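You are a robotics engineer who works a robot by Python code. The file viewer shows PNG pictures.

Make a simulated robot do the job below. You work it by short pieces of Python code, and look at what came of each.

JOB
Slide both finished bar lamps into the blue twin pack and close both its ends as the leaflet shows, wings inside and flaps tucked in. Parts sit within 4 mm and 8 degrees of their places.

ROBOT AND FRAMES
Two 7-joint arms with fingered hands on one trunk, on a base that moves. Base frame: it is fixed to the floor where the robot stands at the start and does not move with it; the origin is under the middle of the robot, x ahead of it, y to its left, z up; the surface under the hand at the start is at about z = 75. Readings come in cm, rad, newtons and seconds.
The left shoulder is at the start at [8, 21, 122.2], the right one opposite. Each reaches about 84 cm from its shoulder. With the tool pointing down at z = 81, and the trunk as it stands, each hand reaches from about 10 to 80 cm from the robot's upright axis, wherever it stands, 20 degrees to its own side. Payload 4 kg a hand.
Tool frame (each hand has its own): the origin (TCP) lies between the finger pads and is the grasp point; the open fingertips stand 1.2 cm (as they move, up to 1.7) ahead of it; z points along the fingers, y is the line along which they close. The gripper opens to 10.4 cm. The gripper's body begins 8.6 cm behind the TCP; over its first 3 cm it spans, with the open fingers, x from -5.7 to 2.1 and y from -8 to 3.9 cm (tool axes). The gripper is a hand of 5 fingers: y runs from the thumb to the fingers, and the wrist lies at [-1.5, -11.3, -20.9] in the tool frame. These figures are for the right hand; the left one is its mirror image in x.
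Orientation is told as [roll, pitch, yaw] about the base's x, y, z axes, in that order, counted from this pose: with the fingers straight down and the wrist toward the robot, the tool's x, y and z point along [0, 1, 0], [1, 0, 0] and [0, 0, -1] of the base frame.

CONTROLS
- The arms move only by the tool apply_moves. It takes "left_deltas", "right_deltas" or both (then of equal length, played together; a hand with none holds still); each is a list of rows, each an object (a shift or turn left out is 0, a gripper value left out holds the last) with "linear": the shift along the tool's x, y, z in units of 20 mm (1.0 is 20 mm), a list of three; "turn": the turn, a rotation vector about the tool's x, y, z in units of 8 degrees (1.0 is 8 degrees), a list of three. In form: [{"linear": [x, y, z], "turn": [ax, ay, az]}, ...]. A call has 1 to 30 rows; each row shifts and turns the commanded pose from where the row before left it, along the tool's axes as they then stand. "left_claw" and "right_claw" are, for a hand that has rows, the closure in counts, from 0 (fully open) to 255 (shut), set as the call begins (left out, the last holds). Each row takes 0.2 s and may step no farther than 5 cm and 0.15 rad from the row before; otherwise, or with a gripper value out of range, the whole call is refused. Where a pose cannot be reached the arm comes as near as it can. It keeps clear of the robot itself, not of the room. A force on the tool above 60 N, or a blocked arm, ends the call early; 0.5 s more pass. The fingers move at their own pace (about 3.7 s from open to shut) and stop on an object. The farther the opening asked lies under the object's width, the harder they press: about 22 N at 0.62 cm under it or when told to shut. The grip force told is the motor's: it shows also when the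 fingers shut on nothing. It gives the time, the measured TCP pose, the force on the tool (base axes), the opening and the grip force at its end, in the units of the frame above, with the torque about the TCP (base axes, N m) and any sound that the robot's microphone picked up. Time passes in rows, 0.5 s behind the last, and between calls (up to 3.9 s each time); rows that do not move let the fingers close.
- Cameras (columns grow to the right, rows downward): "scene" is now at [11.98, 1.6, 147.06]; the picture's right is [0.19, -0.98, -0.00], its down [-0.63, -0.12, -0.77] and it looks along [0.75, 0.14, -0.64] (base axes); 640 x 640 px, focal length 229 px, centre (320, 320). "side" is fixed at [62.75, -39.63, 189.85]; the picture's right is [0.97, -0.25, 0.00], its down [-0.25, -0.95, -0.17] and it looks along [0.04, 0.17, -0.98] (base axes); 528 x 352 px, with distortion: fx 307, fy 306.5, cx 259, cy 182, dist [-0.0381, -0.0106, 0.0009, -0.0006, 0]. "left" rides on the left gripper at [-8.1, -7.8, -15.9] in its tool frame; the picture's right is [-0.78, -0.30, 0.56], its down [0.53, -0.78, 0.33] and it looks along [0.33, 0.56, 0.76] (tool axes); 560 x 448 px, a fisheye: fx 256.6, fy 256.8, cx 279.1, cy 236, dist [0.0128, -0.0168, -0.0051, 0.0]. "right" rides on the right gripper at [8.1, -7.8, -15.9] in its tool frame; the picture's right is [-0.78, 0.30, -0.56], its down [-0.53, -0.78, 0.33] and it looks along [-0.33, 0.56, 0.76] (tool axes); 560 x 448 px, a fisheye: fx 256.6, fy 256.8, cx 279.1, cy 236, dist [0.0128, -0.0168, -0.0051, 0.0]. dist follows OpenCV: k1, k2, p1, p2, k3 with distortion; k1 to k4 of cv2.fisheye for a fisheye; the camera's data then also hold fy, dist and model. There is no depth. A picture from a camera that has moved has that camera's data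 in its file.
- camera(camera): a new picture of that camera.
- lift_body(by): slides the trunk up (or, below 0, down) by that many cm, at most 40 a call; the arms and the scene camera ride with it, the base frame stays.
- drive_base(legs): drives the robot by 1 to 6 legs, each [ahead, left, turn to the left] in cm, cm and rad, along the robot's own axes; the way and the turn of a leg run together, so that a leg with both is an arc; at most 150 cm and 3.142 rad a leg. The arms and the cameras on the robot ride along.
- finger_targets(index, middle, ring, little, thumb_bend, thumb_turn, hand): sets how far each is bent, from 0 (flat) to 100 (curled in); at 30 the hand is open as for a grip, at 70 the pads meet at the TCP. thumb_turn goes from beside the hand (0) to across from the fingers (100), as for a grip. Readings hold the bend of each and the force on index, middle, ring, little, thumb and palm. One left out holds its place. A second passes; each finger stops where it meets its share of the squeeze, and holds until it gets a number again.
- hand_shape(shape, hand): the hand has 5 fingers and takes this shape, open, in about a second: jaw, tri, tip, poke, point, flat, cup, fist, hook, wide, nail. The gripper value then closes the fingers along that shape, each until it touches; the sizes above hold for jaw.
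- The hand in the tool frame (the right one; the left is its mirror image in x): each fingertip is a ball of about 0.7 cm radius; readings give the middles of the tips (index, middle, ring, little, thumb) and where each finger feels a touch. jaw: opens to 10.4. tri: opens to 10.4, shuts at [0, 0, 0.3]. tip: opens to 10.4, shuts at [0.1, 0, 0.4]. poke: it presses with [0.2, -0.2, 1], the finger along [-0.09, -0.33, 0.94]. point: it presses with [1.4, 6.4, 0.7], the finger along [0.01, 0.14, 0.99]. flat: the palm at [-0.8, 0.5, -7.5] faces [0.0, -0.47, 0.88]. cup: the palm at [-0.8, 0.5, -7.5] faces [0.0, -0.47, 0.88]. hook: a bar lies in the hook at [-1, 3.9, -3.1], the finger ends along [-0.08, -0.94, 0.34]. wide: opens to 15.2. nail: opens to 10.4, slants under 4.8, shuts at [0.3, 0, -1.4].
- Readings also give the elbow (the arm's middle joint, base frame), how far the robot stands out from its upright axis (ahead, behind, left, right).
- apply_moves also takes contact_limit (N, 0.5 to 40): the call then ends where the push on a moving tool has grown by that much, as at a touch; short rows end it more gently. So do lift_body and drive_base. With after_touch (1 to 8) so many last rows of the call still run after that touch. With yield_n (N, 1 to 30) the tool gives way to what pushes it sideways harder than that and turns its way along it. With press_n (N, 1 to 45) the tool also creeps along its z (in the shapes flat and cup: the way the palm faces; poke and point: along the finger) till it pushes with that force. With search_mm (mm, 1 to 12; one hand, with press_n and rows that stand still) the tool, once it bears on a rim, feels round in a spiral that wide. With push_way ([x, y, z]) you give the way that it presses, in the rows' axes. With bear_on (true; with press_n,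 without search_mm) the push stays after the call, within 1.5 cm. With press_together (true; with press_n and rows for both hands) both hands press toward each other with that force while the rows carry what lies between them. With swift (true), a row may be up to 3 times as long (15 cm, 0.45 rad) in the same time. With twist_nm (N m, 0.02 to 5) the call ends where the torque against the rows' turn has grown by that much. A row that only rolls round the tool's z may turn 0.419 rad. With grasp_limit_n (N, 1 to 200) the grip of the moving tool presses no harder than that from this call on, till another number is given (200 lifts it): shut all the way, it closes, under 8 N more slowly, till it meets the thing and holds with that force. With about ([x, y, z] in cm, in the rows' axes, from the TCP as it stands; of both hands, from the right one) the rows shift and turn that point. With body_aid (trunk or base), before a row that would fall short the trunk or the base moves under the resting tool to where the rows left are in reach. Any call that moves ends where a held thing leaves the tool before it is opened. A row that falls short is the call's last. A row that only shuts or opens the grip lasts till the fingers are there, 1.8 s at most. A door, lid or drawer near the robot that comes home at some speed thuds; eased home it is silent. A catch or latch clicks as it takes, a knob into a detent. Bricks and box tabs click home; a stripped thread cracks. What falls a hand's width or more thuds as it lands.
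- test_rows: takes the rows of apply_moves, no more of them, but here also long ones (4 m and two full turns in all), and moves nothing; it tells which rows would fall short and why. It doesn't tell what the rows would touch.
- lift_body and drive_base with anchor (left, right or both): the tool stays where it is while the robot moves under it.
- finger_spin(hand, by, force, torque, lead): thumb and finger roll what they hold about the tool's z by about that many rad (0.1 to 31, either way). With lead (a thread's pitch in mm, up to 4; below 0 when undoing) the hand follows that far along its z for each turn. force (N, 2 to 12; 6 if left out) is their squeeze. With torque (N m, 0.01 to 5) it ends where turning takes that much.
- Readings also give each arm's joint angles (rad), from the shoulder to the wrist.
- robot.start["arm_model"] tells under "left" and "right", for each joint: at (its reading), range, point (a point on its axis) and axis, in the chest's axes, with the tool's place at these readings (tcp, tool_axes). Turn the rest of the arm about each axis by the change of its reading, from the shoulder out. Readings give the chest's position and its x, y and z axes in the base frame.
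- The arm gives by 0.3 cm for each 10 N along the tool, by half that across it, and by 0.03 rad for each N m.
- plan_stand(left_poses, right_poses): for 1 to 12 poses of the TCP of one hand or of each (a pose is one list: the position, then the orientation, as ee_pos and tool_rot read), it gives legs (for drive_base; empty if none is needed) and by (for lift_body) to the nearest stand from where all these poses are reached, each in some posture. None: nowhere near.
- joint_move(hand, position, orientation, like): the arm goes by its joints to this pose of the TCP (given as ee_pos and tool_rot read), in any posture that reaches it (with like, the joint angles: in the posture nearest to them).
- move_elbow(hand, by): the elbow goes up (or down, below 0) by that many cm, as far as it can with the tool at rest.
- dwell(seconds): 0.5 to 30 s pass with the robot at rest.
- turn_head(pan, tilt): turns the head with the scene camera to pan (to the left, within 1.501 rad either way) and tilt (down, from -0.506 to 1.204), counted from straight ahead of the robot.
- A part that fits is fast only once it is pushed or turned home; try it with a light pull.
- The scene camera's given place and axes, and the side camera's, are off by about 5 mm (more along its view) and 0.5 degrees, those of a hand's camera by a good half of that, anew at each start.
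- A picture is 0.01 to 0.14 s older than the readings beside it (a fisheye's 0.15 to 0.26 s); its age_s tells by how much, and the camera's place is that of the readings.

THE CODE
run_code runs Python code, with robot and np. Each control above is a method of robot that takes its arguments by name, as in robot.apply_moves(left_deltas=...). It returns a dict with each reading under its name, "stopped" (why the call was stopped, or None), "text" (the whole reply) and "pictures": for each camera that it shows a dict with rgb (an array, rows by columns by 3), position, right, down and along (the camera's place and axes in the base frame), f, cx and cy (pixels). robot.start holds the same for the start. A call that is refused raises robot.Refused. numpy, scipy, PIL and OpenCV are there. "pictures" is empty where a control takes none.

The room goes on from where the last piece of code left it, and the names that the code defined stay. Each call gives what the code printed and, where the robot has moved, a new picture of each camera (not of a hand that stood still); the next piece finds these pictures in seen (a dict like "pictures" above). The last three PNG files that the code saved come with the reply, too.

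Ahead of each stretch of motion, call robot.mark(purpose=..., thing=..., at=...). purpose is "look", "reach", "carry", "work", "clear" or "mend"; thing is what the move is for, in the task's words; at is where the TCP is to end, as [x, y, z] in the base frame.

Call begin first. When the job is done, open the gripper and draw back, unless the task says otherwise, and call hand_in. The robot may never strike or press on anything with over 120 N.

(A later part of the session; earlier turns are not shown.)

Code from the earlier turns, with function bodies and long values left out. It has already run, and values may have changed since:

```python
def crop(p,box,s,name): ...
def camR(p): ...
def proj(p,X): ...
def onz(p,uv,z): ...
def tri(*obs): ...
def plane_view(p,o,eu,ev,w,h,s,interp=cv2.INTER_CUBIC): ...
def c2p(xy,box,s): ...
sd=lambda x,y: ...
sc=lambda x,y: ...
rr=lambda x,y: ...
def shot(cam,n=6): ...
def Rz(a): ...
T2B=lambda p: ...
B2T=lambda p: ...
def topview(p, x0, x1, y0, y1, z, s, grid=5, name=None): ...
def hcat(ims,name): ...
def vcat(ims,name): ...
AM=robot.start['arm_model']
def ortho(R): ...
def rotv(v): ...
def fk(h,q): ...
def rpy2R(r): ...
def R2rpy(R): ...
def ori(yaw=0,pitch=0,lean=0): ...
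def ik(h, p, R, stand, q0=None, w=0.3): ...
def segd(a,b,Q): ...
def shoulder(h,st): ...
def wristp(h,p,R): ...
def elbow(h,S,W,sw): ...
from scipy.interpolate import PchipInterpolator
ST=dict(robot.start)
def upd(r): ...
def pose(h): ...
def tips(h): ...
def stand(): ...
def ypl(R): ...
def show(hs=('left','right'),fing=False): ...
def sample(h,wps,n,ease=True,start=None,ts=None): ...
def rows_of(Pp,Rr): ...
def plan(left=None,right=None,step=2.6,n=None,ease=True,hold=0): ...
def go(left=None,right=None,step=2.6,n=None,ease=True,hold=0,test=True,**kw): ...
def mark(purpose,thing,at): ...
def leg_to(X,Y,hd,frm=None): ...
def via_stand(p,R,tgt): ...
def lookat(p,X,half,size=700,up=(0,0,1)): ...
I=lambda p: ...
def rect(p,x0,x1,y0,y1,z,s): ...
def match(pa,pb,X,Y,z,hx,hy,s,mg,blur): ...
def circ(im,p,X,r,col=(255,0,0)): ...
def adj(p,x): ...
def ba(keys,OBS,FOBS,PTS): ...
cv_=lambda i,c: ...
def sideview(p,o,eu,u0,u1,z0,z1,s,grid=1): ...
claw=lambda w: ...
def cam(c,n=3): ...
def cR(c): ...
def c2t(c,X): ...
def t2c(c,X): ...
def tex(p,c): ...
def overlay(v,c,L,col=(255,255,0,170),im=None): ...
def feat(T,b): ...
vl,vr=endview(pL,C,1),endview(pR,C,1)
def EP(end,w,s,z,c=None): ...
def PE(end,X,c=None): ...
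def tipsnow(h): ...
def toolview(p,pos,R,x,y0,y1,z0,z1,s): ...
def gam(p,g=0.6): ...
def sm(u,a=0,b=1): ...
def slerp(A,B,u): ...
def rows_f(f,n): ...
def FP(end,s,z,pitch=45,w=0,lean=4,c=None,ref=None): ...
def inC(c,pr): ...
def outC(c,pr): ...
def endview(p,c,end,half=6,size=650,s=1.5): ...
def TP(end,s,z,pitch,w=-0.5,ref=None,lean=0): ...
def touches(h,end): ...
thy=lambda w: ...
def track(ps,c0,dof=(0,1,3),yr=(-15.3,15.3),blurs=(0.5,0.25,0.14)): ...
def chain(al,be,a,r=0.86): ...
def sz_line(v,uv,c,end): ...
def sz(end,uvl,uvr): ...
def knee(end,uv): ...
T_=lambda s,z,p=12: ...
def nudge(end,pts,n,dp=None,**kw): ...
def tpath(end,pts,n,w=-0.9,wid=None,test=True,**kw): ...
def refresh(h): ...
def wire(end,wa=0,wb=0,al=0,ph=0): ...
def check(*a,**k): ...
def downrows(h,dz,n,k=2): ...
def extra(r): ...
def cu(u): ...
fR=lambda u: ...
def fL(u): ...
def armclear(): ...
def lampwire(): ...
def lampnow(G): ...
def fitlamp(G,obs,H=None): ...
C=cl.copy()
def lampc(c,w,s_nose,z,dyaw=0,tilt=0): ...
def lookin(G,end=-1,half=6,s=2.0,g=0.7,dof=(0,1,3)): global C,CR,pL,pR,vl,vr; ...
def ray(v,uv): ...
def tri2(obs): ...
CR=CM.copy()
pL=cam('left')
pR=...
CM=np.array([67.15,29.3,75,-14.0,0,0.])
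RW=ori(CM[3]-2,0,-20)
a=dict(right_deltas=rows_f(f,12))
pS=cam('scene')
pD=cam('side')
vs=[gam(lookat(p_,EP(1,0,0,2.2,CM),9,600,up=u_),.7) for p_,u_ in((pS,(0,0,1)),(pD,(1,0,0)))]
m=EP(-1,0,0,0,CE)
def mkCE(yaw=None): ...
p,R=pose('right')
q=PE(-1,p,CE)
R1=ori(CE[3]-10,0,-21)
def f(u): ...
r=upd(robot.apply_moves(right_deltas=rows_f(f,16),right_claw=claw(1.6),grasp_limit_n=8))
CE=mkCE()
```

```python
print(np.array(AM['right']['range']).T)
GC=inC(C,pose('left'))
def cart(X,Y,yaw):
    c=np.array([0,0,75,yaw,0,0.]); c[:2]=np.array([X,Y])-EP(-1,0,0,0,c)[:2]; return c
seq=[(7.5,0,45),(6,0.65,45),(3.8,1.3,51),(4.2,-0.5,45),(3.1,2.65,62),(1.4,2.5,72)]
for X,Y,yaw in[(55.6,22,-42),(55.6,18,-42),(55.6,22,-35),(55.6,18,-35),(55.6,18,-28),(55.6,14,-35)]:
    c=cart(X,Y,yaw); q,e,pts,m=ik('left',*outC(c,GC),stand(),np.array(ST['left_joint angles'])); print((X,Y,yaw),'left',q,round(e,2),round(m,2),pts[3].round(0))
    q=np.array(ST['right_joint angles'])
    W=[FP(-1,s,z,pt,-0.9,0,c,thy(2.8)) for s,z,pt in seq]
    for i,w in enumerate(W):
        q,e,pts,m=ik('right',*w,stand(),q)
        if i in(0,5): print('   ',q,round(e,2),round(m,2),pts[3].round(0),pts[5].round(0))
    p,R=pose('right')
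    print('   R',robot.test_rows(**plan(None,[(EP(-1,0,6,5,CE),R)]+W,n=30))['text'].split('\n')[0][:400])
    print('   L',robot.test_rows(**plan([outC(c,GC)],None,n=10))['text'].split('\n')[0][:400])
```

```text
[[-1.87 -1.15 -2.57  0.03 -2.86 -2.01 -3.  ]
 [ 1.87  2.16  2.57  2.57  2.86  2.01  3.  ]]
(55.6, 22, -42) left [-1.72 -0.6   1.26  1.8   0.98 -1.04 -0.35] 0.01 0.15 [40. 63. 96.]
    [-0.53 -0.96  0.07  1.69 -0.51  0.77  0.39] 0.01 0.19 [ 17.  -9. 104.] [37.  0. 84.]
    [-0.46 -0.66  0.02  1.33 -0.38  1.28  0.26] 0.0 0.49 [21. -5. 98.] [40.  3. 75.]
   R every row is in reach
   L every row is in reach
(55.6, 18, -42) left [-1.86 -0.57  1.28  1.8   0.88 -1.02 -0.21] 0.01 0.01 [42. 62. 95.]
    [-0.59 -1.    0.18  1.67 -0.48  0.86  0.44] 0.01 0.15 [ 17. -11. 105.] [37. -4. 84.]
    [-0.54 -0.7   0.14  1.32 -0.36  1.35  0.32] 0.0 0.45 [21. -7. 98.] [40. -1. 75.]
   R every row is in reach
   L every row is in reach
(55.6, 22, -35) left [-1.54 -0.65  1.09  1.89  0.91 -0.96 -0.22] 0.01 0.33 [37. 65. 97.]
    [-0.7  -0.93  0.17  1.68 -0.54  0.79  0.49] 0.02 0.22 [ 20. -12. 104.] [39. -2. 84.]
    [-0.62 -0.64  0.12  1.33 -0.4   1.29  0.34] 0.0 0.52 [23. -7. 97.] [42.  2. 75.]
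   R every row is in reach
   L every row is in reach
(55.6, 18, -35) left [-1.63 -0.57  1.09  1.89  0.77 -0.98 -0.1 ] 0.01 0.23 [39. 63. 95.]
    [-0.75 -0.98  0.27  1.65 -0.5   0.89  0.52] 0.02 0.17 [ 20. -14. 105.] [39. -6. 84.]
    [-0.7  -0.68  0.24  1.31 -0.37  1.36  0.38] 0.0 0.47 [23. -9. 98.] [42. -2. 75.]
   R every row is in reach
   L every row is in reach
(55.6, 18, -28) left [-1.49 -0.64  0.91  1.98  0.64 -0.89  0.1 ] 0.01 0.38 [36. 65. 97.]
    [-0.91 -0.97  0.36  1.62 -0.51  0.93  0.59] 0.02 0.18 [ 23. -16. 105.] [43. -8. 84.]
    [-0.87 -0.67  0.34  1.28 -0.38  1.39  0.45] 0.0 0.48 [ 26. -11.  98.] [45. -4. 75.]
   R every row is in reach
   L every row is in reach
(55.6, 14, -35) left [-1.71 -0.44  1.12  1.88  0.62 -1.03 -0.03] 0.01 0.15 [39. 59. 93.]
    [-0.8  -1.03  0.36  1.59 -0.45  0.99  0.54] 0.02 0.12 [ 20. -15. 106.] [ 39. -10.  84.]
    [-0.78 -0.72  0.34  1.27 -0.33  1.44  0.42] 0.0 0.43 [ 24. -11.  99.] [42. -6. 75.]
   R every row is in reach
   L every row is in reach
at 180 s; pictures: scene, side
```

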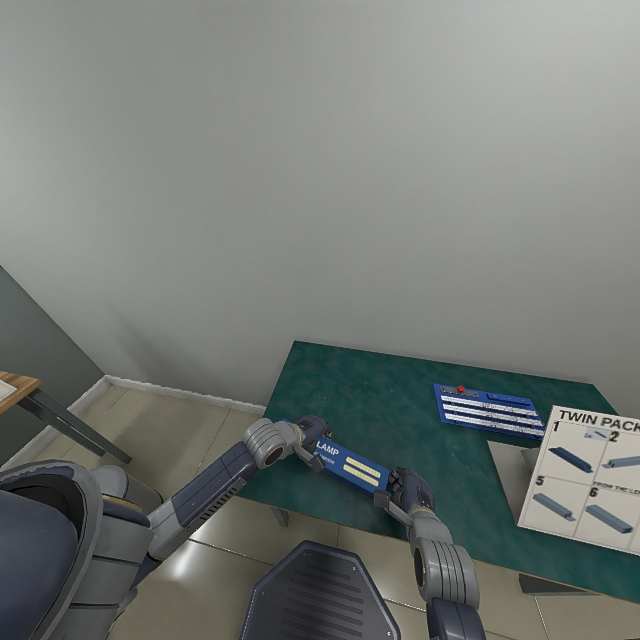

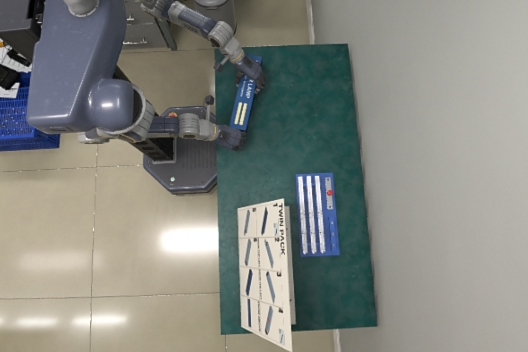

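```python
C1=cart(55.5,21,-37); Cs=C.copy(); CEs=CE.copy()
pr=inC(CE,pose('right')); q0=PE(-1,pose('right')[0],CE)
pe=inC(C1,FP(-1,7.9,0.6,45,-0.9,0,C1,thy(2.8))); q1=PE(-1,c2t(C1,pe[0]),C1); print(q0,q1)
def cu(u,c0): return c0+(C1-c0)*sm(u,0.12,0.88)
def fl(u):
    p,R=outC(cu(u,Cs),GC); return p+[0,0,0.6*(sm(u,0.05,0.2)-sm(u,0.85,1))],R
pz=PchipInterpolator([0,0.12,0.4,0.75,1],[q0,[0,4.0,4.0],[-0.3,6.5,5.5],[q1[0],7.0,4.8],q1])
def fr(u):
    c=cu(u,CEs); return EP(-1,*pz(u),c),cR(c)@slerp(pr[1],pe[1],0.4*np.clip((u-0.08)/0.87,0,1)+0.6*sm(u,0.08,0.95))
a=dict(left_deltas=rows_f(fl,24),right_deltas=rows_f(fr,24)); t=robot.test_rows(**a)['text']; print(t[:300])
print(max(np.linalg.norm(x['turn']) for x in a['right_deltas']))
if t.startswith('every row'):
    mark('carry','blue twin pack',fl(1)[0])
    r=upd(robot.apply_moves(**a,right_claw=claw(2.8))); show(); extra(r)
    C=C1.copy(); check(-1,50,50,0,0)
```

```text
[-0.07  1.36  2.45] [-0.9   6.55  2.34]
every row is in reach
left fingertips at the last pose, as now bent (base frame): [[74.1, 17.5, 77.4], [75.4, 18.5, 77.1], [76.7, 19.7, 77.1], [78.9, 19.7, 78.0], [70.3, 24.0, 77.4]]
right fingertips at the last pose, as now bent (base frame): [[54.1, 7.4, 78.6], [54.7, 5.7, 78.1], [55.7, 4.4, 78.3]
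0.5976752899709906
t 185.5 stopped None stand [ 31.1   24.81   0.06 120.06] []
left p [67.24 34.93 77.9 ] ypl [-43.2    0.34  11.8 ] F [-1.27  1.16  2.6 ] M [ 0.03  0.05 -0.02] w 5.87 gf 12.8 ff [5.9, 2.4, 1.6, 0.1, 11.8, 0.1] bend [51.0, 52.0, 54.0, 45.0, 44.0, 99.0]
   q [-1.62 -0.65  1.13  1.87  0.9  -0.96 -0.21] elb [38.38 64.31 96.73] ['left_touch: [[-0.68, 2.65, 0.36], [1.09, 2.52, 0.35], [2.68, 2.26, 0.08], -, [-0.03, -3.89, 0.31]]']
right p [50.79 16.59 77.21] ypl [52.6  45.15 -0.34] F [-0.03  0.61 -0.5 ] M [-0.01  0.02 -0.01] w 2.76 gf 0.1 ff [0.0, 0.0, 0.0, 0.1, 0.0, 0.0] bend [59.0, 60.0, 60.0, 59.0, 59.0, 100.0]
   q [-1.   -1.01  0.09  1.7   0.03  0.74  0.06] elb [ 24.64 -18.46 106.02] []
[]
left carton [ 65.13  33.44  75.   -37.45   0.     0.  ] 0.16
right carton [ 62.44  30.87  75.   -37.36   0.     0.  ] 0.69
tips w,s,z [[-0.83, 0.92, 3.45], [0.89, 0.94, 3.43], [2.52, 1.28, 3.82], [4.15, 1.83, 4.79], [-0.18, 4.04, 0.49]]
at 186 s; pictures: scene, right, left, side, a.png
```

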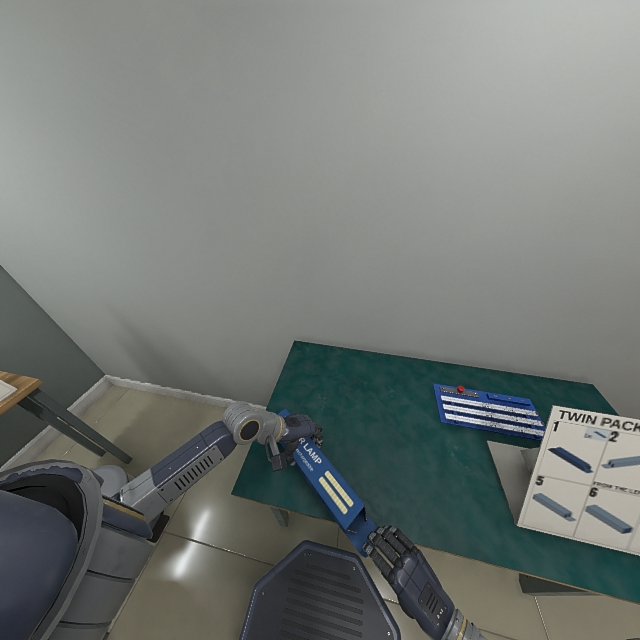

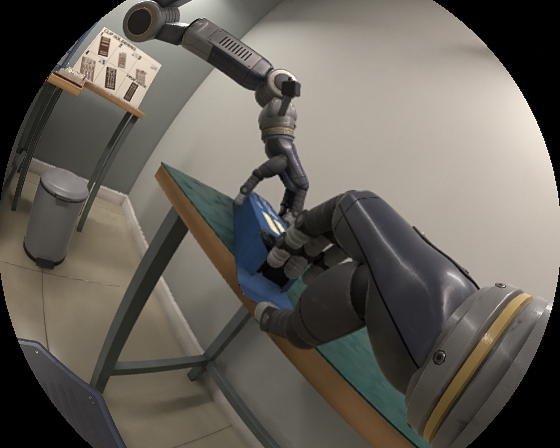

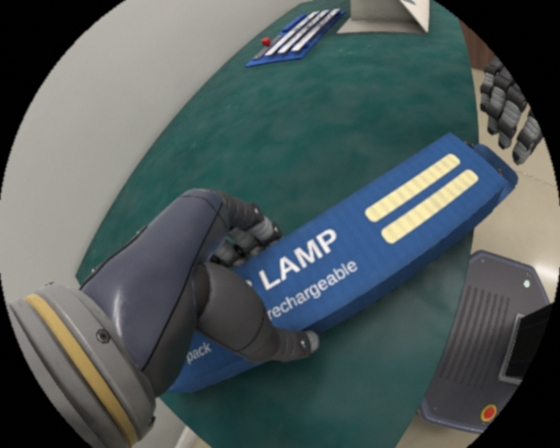

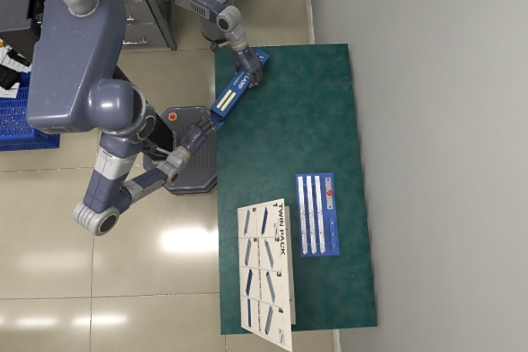

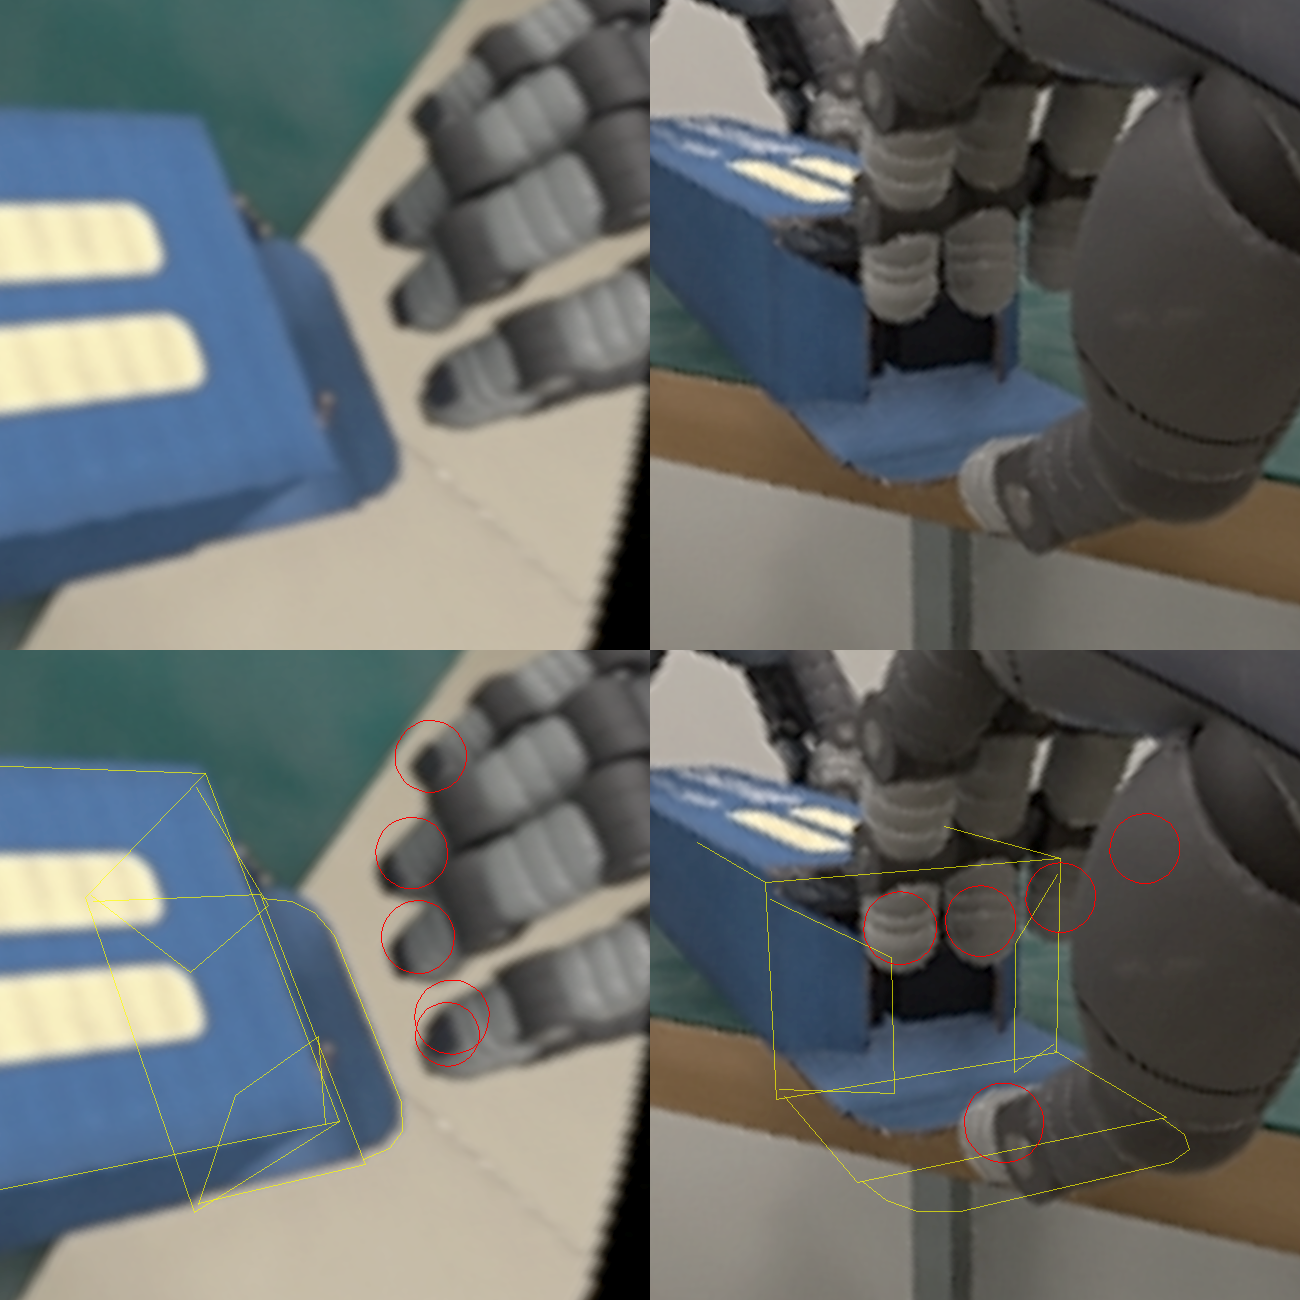

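```python
CLf=np.array([65.13,33.44,75,-37.45,0,0.])
def chk(wa,wb,al,ph,off=None,half=5,s=2.5,g=0.65):
    global CLf,C,pL,pR,vl,vr,OFF,CLe
    refresh('left'); refresh('right'); pL,pR=cam('left'),cam('right')
    c,e=track(pL,CLf,yr=(-15.3,1)); print('left fit',c,e)
    if e<0.4: CLf=c
    if off is not None: OFF=np.array(off,float)
    CLe=CLf.copy(); CLe[:3]=c2t(CLf,[0.03,0.05,0]); C=CLf.copy(); C[:3]=c2t(CLf,OFF)
    vl,vr=gam(endview(pL,CLe,-1,half,s=s),g),gam(endview(pR,C,-1,half,s=s),g)
    a,b=overlay(vl,CLe,wire(-1,wa,wb,al,ph)),overlay(vr,C,wire(-1,wa,wb,al,ph))
    for t in tips('right'): circ(a,vl,t,.7); circ(b,vr,t,.7)
    vcat([hcat([I(vl),I(vr)],'a.png'),hcat([a,b],'a.png')],'a.png'); print('tips w,s,z',PE(-1,tips('right')).round(2).tolist())
chk(45,42,0,0,off=[0.05,0.18,0])
```

```text
left fit [ 65.13  33.44  75.   -37.46   0.     0.  ] 0.16
tips w,s,z [[-1.43, 4.78, 3.45], [0.29, 4.8, 3.43], [1.92, 5.14, 3.82], [3.55, 5.68, 4.79], [-0.78, 7.9, 0.49]]
at 186 s; pictures: a.png
```

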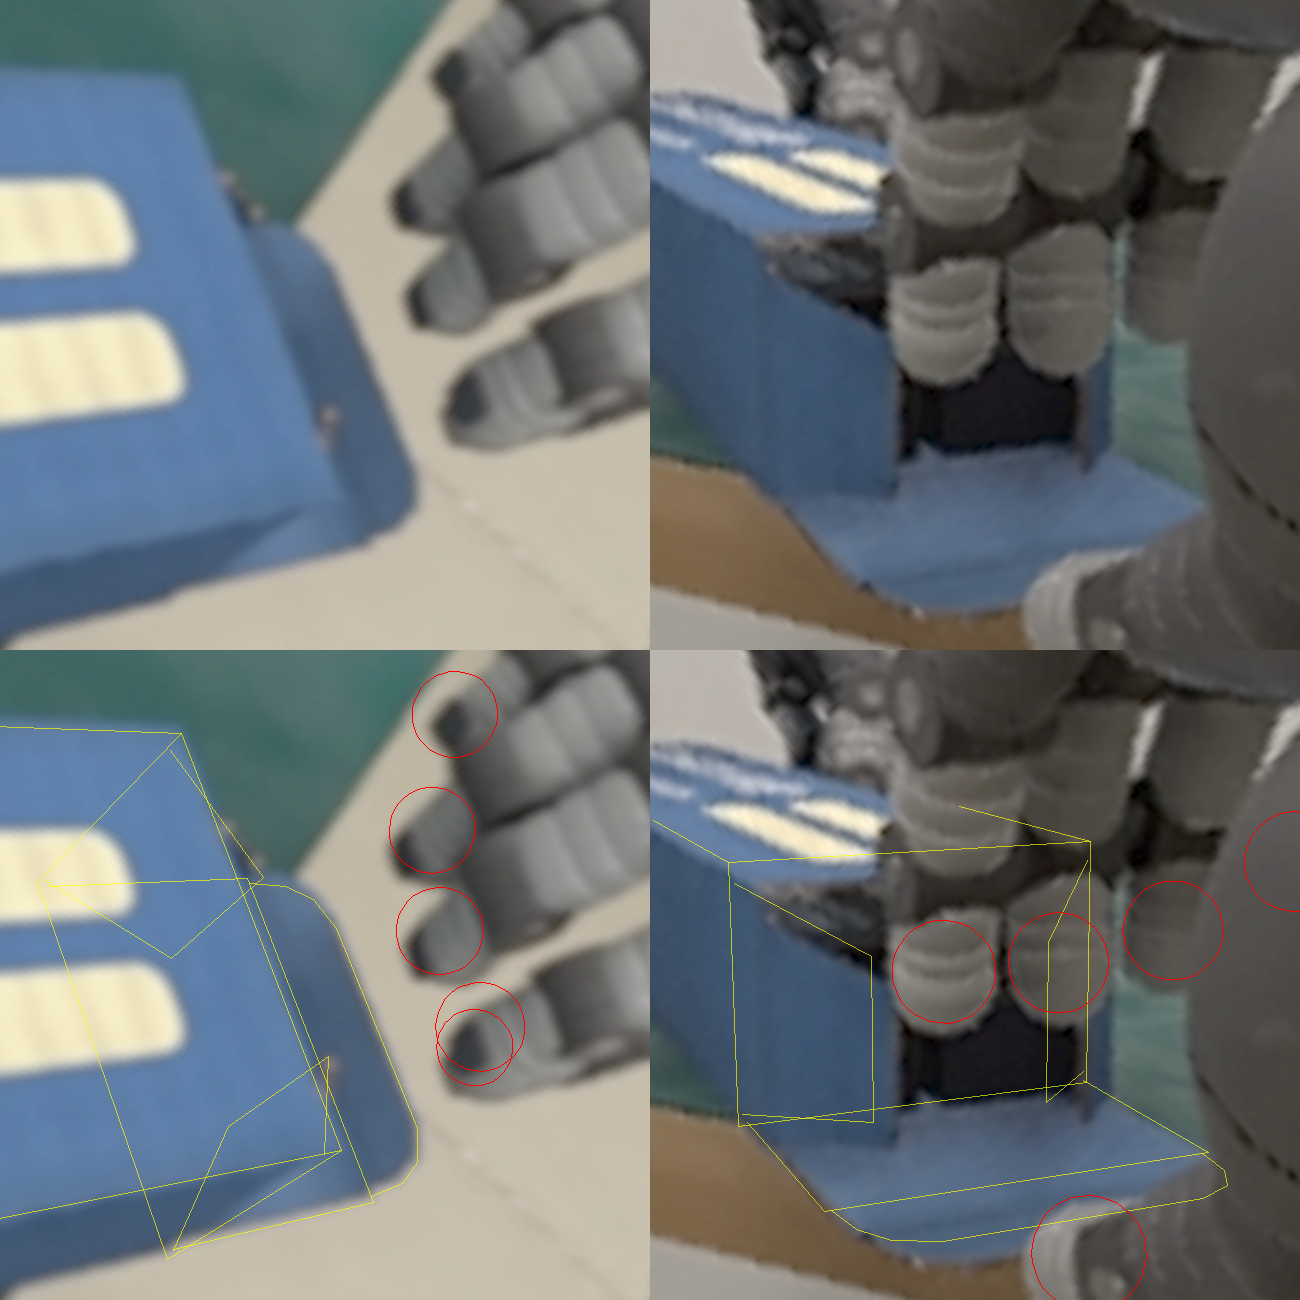

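```python
OFF=np.array([0.4,0.03,-0.3]); C=CLf.copy(); C[:3]=c2t(CLf,OFF); print(PE(-1,tips('right')).round(2).tolist())
mark('work','right flap',TP(-1,3.8,1.3,51,-1.0)[0])
r=tpath(-1,[(7.35,-0.35,46),(6.4,-0.9,48),(5.9,-0.55,48),(5.8,0.3,46),(5.7,0.95,45),(5.3,1.55,45)],14,w=-1.0); extra(r)
chk(45,42,10,60)
```

```text
[[-1.78, 4.63, 3.75], [-0.06, 4.65, 3.73], [1.57, 4.99, 4.12], [3.2, 5.53, 5.09], [-1.13, 7.75, 0.79]]
t 188.8 stopped None stand [ 31.11  24.81   0.06 120.05] []
right p [52.36 18.4  78.06] ypl [52.6  45.21  0.34] F [-1.12 -1.97 -1.7 ] M [ 0.01 -0.01  0.01] w 2.77 gf 0.1 ff [0.0, 0.0, 0.0, 0.0, 1.9, 0.0] bend [59.0, 60.0, 60.0, 59.0, 59.0, 100.0]
   q [-0.99 -0.97  0.1   1.74  0.02  0.65  0.06] elb [ 25.2  -18.02 104.67] ['right_touch: [-, -, -, -, [-0.02, -1.81, 0.4]]']
[None, None, None, None, [-1.38, 4.95, 1.79]]
[[-2.01, 2.17, 4.54], [-0.29, 2.21, 4.54], [1.34, 2.56, 4.95], [2.95, 3.11, 5.92], [-1.38, 5.37, 1.42]]
[]
left fit [ 65.1   33.53  75.   -37.33   0.     0.  ] 0.16
tips w,s,z [[-1.8, 2.14, 4.52], [-0.08, 2.17, 4.51], [1.55, 2.52, 4.92], [3.16, 3.08, 5.89], [-1.17, 5.34, 1.39]]
at 190 s; pictures: scene, right, side, a.png
```

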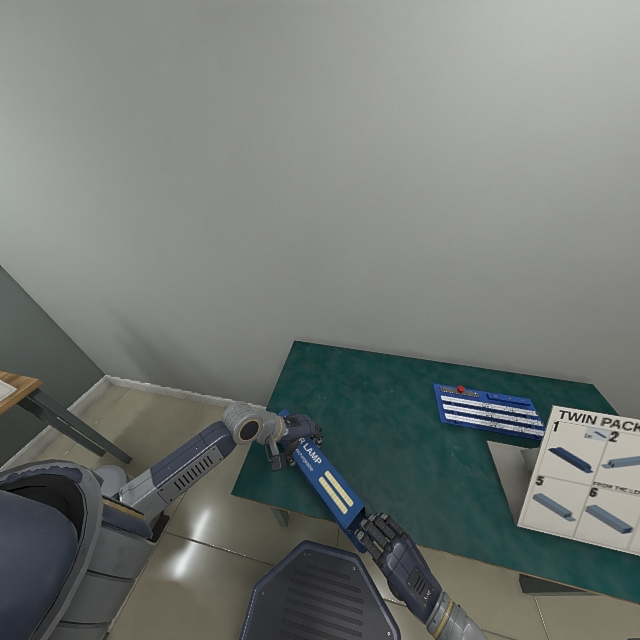

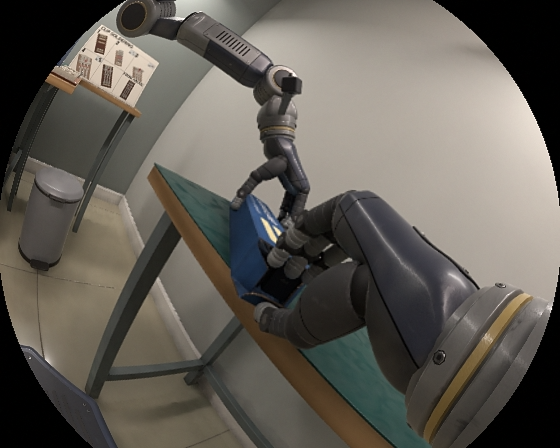

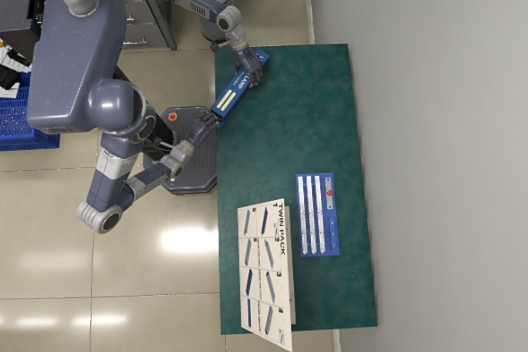

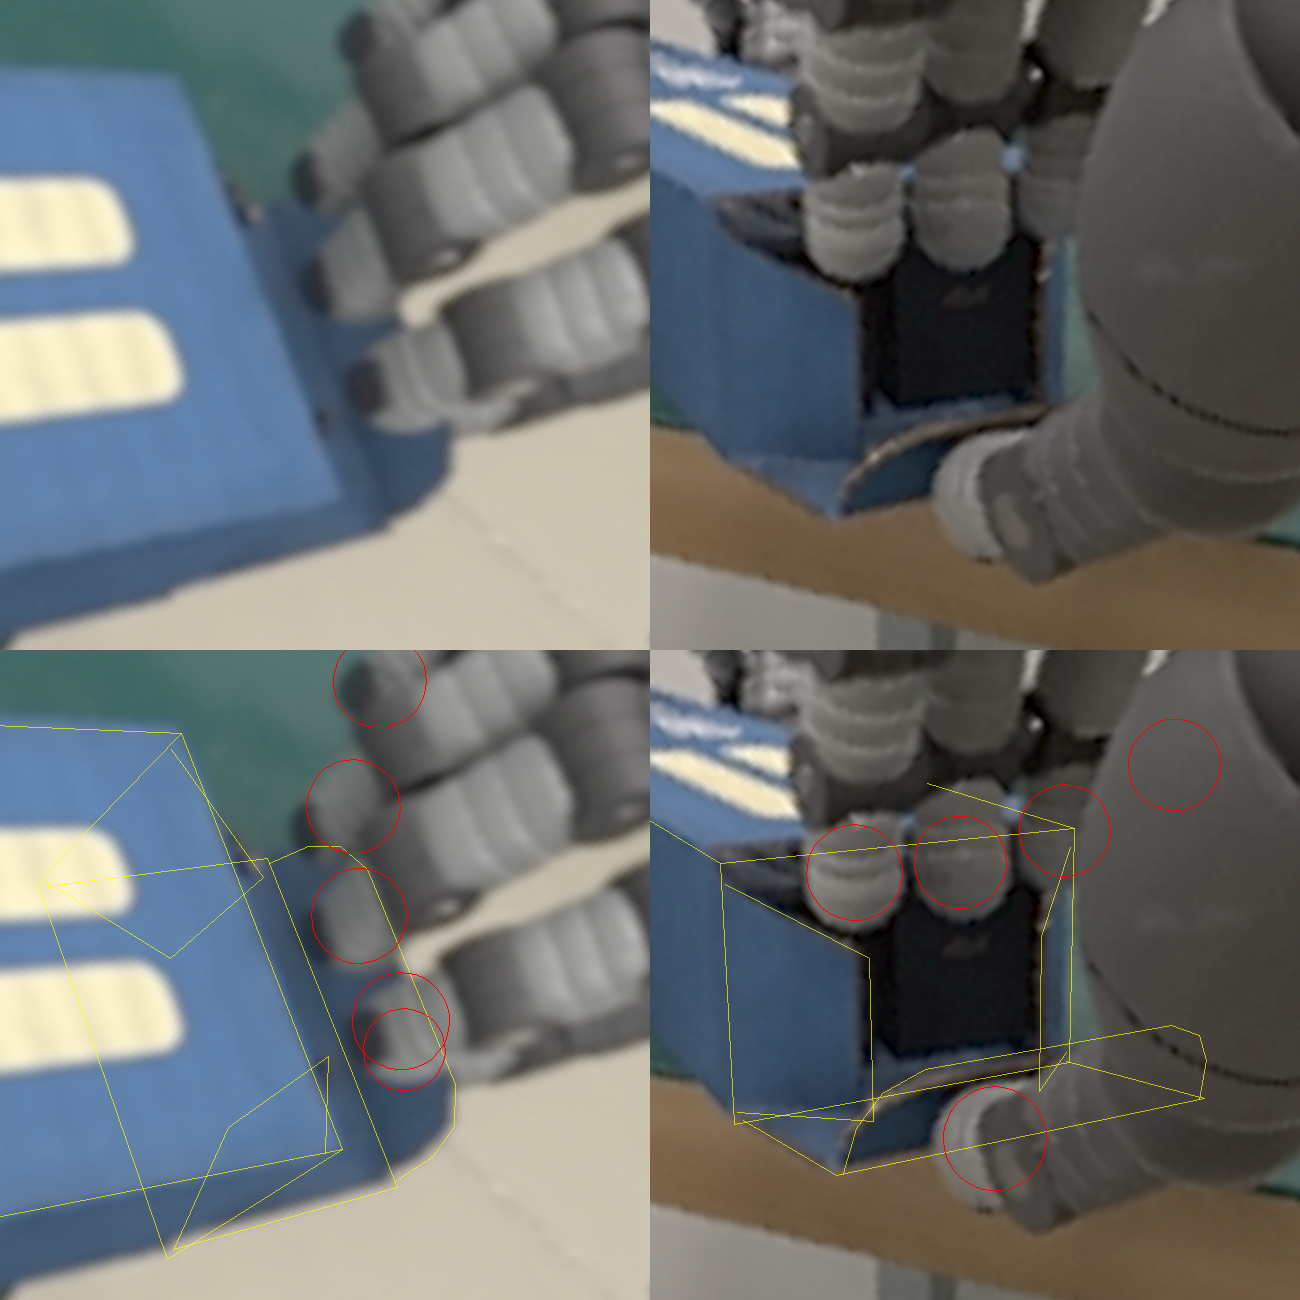

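```python
OFF=np.array([0.3,0.12,-0.15]); C=CLf.copy(); C[:3]=c2t(CLf,OFF); print(PE(-1,tips('right')).round(2).tolist())
r=tpath(-1,[(4.88,1.75,46),(4.5,1.95,47),(4.15,1.75,49),(3.82,1.25,51)],9,w=-1.0); extra(r); show('left')
chk(45,42,0,150)
```

```text
[[-1.7, 2.23, 4.37], [0.02, 2.26, 4.36], [1.65, 2.61, 4.77], [3.26, 3.17, 5.74], [-1.07, 5.43, 1.24]]
t 191.8 stopped None stand [ 31.11  24.81   0.06 120.05] []
right p [53.39 19.39 78.13] ypl [52.48 50.65 -0.17] F [0.15 0.75 1.1 ] M [0.02 0.   0.  ] w 2.62 gf 0.1 ff [0.0, 0.0, 0.1, 0.0, 0.9, 0.1] bend [59.0, 60.0, 60.0, 59.0, 61.0, 100.0]
   q [-1.   -0.9   0.1   1.66  0.02  0.77  0.07] elb [ 25.72 -16.73 102.9 ] ['right_touch: [-, -, -, -, [0.38, -2.26, 1.19]]']
[None, None, None, None, [-1.42, 3.21, 0.78]]
[[-1.64, 1.03, 4.63], [0.08, 1.06, 4.61], [1.71, 1.45, 4.98], [3.33, 2.08, 5.88], [-1.05, 3.76, 1.62]]
[]
t 191.8 stopped None stand [ 31.11  24.81   0.06 120.05] []
left p [67.27 34.97 77.91] ypl [-43.37   0.34  11.8 ] F [1.03 0.93 3.4 ] M [-0.02 -0.01 -0.06] w 5.8 gf 13.1 ff [6.3, 3.2, 1.7, 0.0, 11.0, 0.1] bend [51.0, 52.0, 54.0, 45.0, 44.0, 99.0]
   q [-1.62 -0.65  1.12  1.87  0.91 -0.95 -0.21] elb [38.21 64.44 96.38] ['left_touch: [[-0.61, 2.7, 0.34], [1.04, 2.48, 0.3], [2.78, 2.27, -0.02], -, [-0.06, -3.89, 0.31]]']
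left fit [ 65.09  33.53  75.   -37.32   0.     0.  ] 0.16
tips w,s,z [[-1.5, 0.87, 4.67], [0.22, 0.9, 4.65], [1.85, 1.28, 5.02], [3.47, 1.92, 5.92], [-0.91, 3.59, 1.66]]
at 192 s; pictures: scene, right, side, a.png
```

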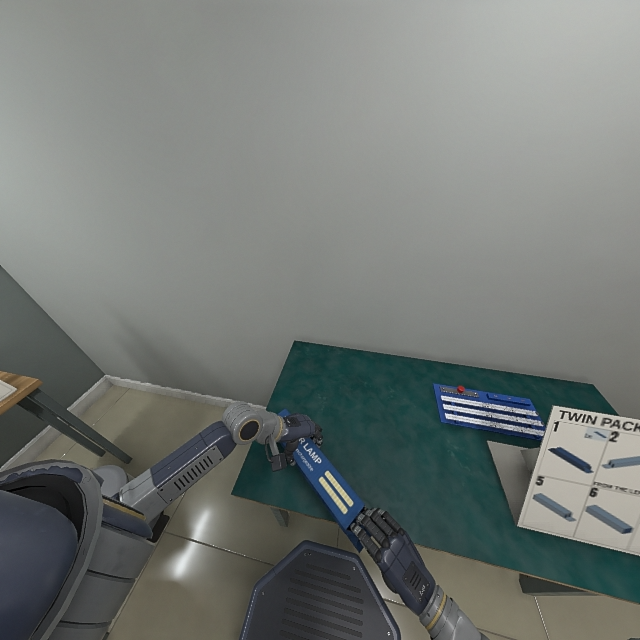

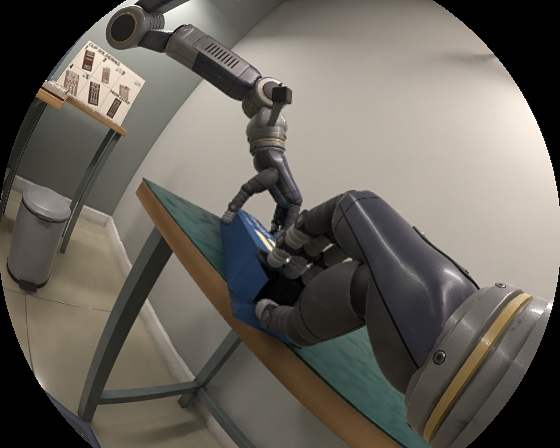

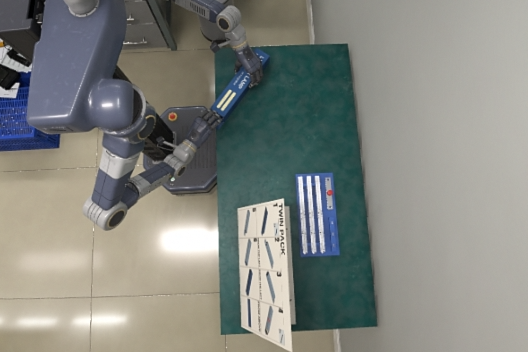

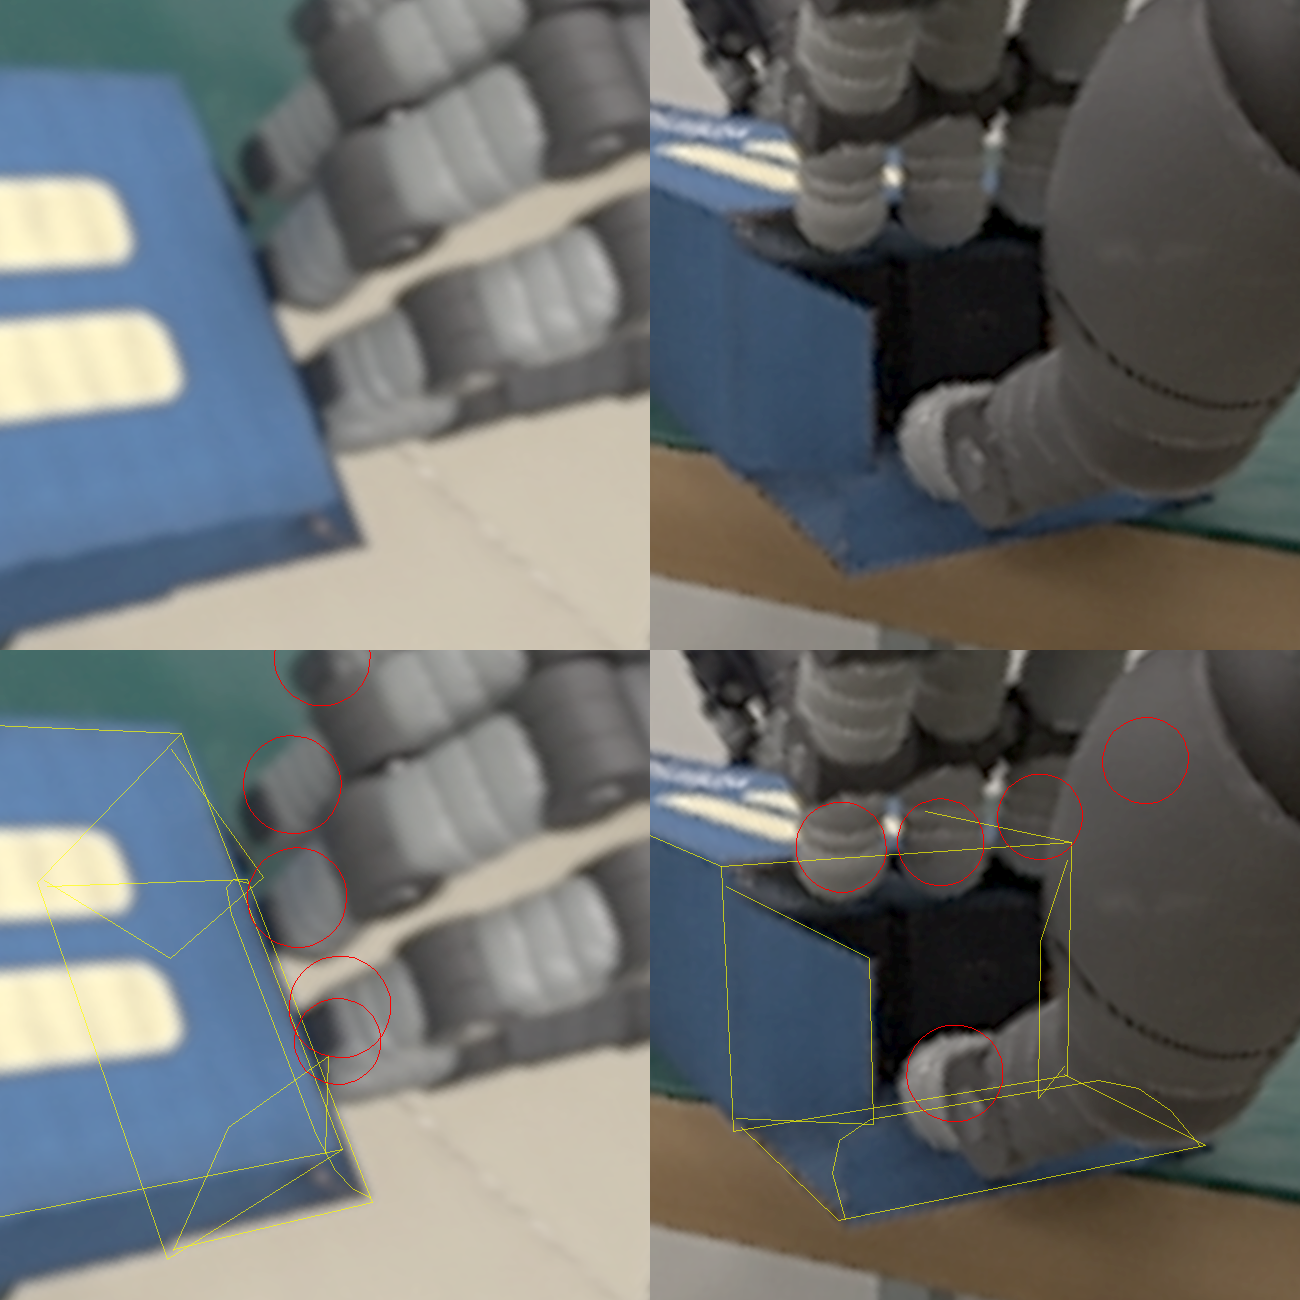

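```python
OFF=np.array([0.33,0.15,-0.13]); C=CLf.copy(); C[:3]=c2t(CLf,OFF)
mark('work','right flap',TP(-1,3.9,0.1,46,-1.0)[0])
r=tpath(-1,[(4.75,1.55,49),(5.5,1.1,47),(5.65,-0.1,45),(5.2,-1.0,45),(4.4,-1.1,45),(4.05,-0.6,45),(3.95,0.1,46)],15,w=-1.0); extra(r)
chk(85,72,10,75)
```

```text
t 195.4 stopped None stand [ 31.11  24.81   0.06 120.05] []
right p [53.22 19.26 76.58] ypl [52.43 45.84 -0.29] F [-1.21 -1.07 -1.  ] M [ 0.01  0.03 -0.01] w 2.78 gf 0.1 ff [0.5, 0.0, 0.4, 0.1, 0.3, 0.1] bend [60.0, 60.0, 59.0, 59.0, 59.0, 100.0]
   q [-1.   -0.9   0.1   1.67  0.02  0.67  0.07] elb [ 25.69 -16.71 103.01] ['right_touch: [[0.23, 2.23, 1.24], -, [-2.27, 2.7, 0.39], -, [-0.06, -1.71, -0.41]]']
[[-1.34, 0.48, 2.45], None, [1.16, 0.77, 3.37], None, [-1.06, 4.41, 0.77]]
[[-1.72, 1.15, 2.92], [-0.0, 1.18, 2.9], [1.49, 1.45, 3.24], [3.25, 2.1, 4.25], [-1.09, 4.32, -0.09]]
[]
left fit [ 65.09  33.53  75.   -37.28   0.     0.  ] 0.16
tips w,s,z [[-1.65, 0.96, 2.92], [0.06, 0.99, 2.9], [1.55, 1.26, 3.24], [3.31, 1.92, 4.25], [-1.02, 4.13, -0.09]]
at 195 s; pictures: scene, right, side, a.png
```

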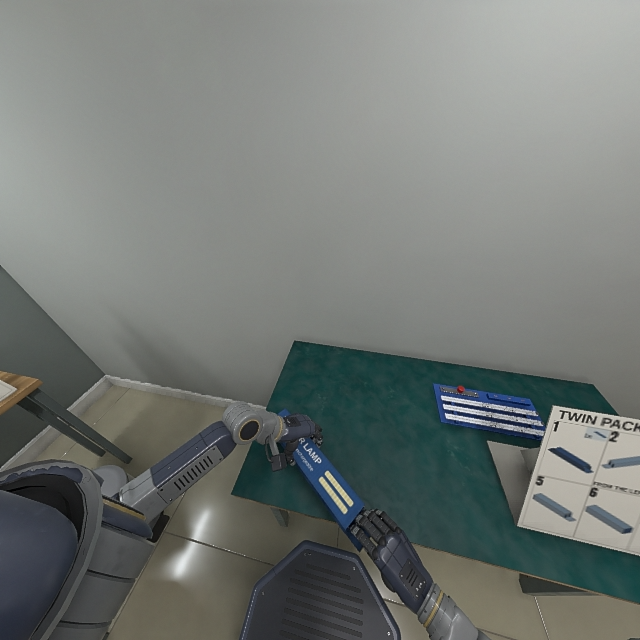

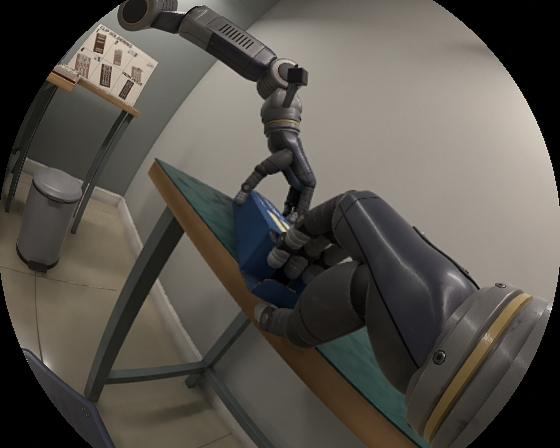

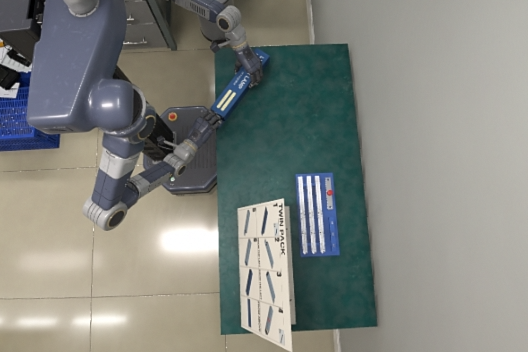

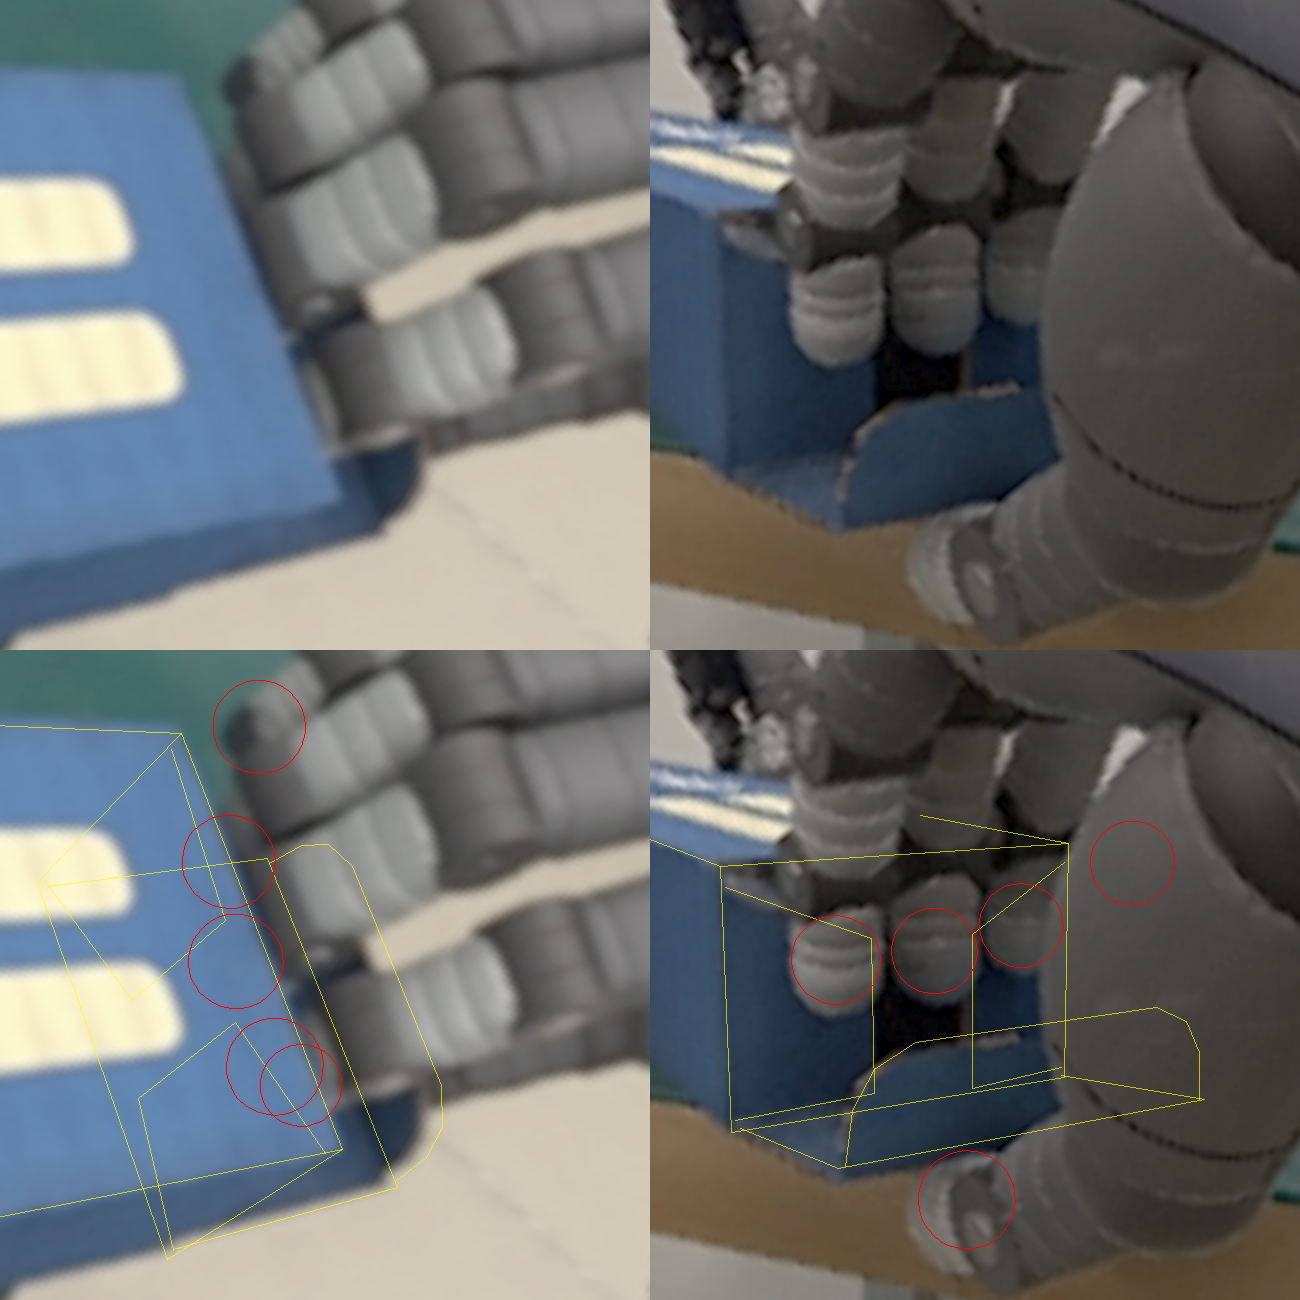

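```python
mark('work','right flap',TP(-1,3.1,2.65,62,-1.0)[0])
r=tpath(-1,[(3.75,0.7,46),(3.7,1.5,48),(3.35,2.4,55),(3.1,2.65,62)],12,w=-1.0,wid=2.0,contact_limit=6); extra(r); show('left')
chk(75,75,54,85)
```

```text
t 197.3 stopped stopped in row 5 (right hand): the held thing left the tool; the commanded pose is now the measured one stand [ 31.11  24.81   0.06 120.05] []
right p [53.19 19.18 77.29] ypl [52.88 46.52 -0.23] F [-0.88 -0.69 -0.4 ] M [ 0.05 -0.05 -0.02] w 2.03 gf 0.1 ff [0.3, 0.0, 1.0, 0.1, 2.0, 0.1] bend [63.0, 62.0, 63.0, 62.0, 62.0, 100.0]
   q [-1.01 -0.91  0.11  1.69  0.01  0.67  0.08] elb [ 25.74 -17.47 103.52] ['right_touch: [-, -, [-2.44, 1.82, 0.63], -, [0.07, -1.57, -0.31]]']
[None, None, [1.32, 1.28, 3.3], None, [-1.17, 4.3, 1.49]]
[[-1.8, 1.61, 3.38], [0.05, 1.57, 3.35], [1.7, 1.85, 3.64], [3.11, 2.48, 4.67], [-1.1, 4.1, 0.62]]
['stopped in row 5 (right hand): the held thing left the tool; the commanded pose is now the measured one']
t 197.3 stopped stopped in row 5 (right hand): the held thing left the tool; the commanded pose is now the measured one stand [ 31.11  24.81   0.06 120.05] []
left p [67.23 35.01 77.83] ypl [-43.26   0.4   11.92] F [ 0.73 -0.05 -0.2 ] M [-0.05 -0.05 -0.1 ] w 5.8 gf 13.1 ff [6.0, 3.3, 1.7, 0.0, 10.9, 0.0] bend [51.0, 52.0, 54.0, 45.0, 44.0, 99.0]
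   q [-1.62 -0.65  1.13  1.88  0.91 -0.96 -0.21] elb [38.31 64.6  96.5 ] ['left_touch: [[-0.63, 2.68, 0.38], [0.89, 2.47, 0.54], [2.7, 2.27, -0.04], -, [0.01, -3.94, 0.32]]']
left fit [ 65.18  33.41  75.   -37.2    0.     0.  ] 0.15
tips w,s,z [[-1.78, 1.34, 3.45], [0.07, 1.31, 3.42], [1.72, 1.58, 3.72], [3.12, 2.22, 4.75], [-1.08, 3.84, 0.69]]
at 197 s; pictures: scene, right, side, a.png
```

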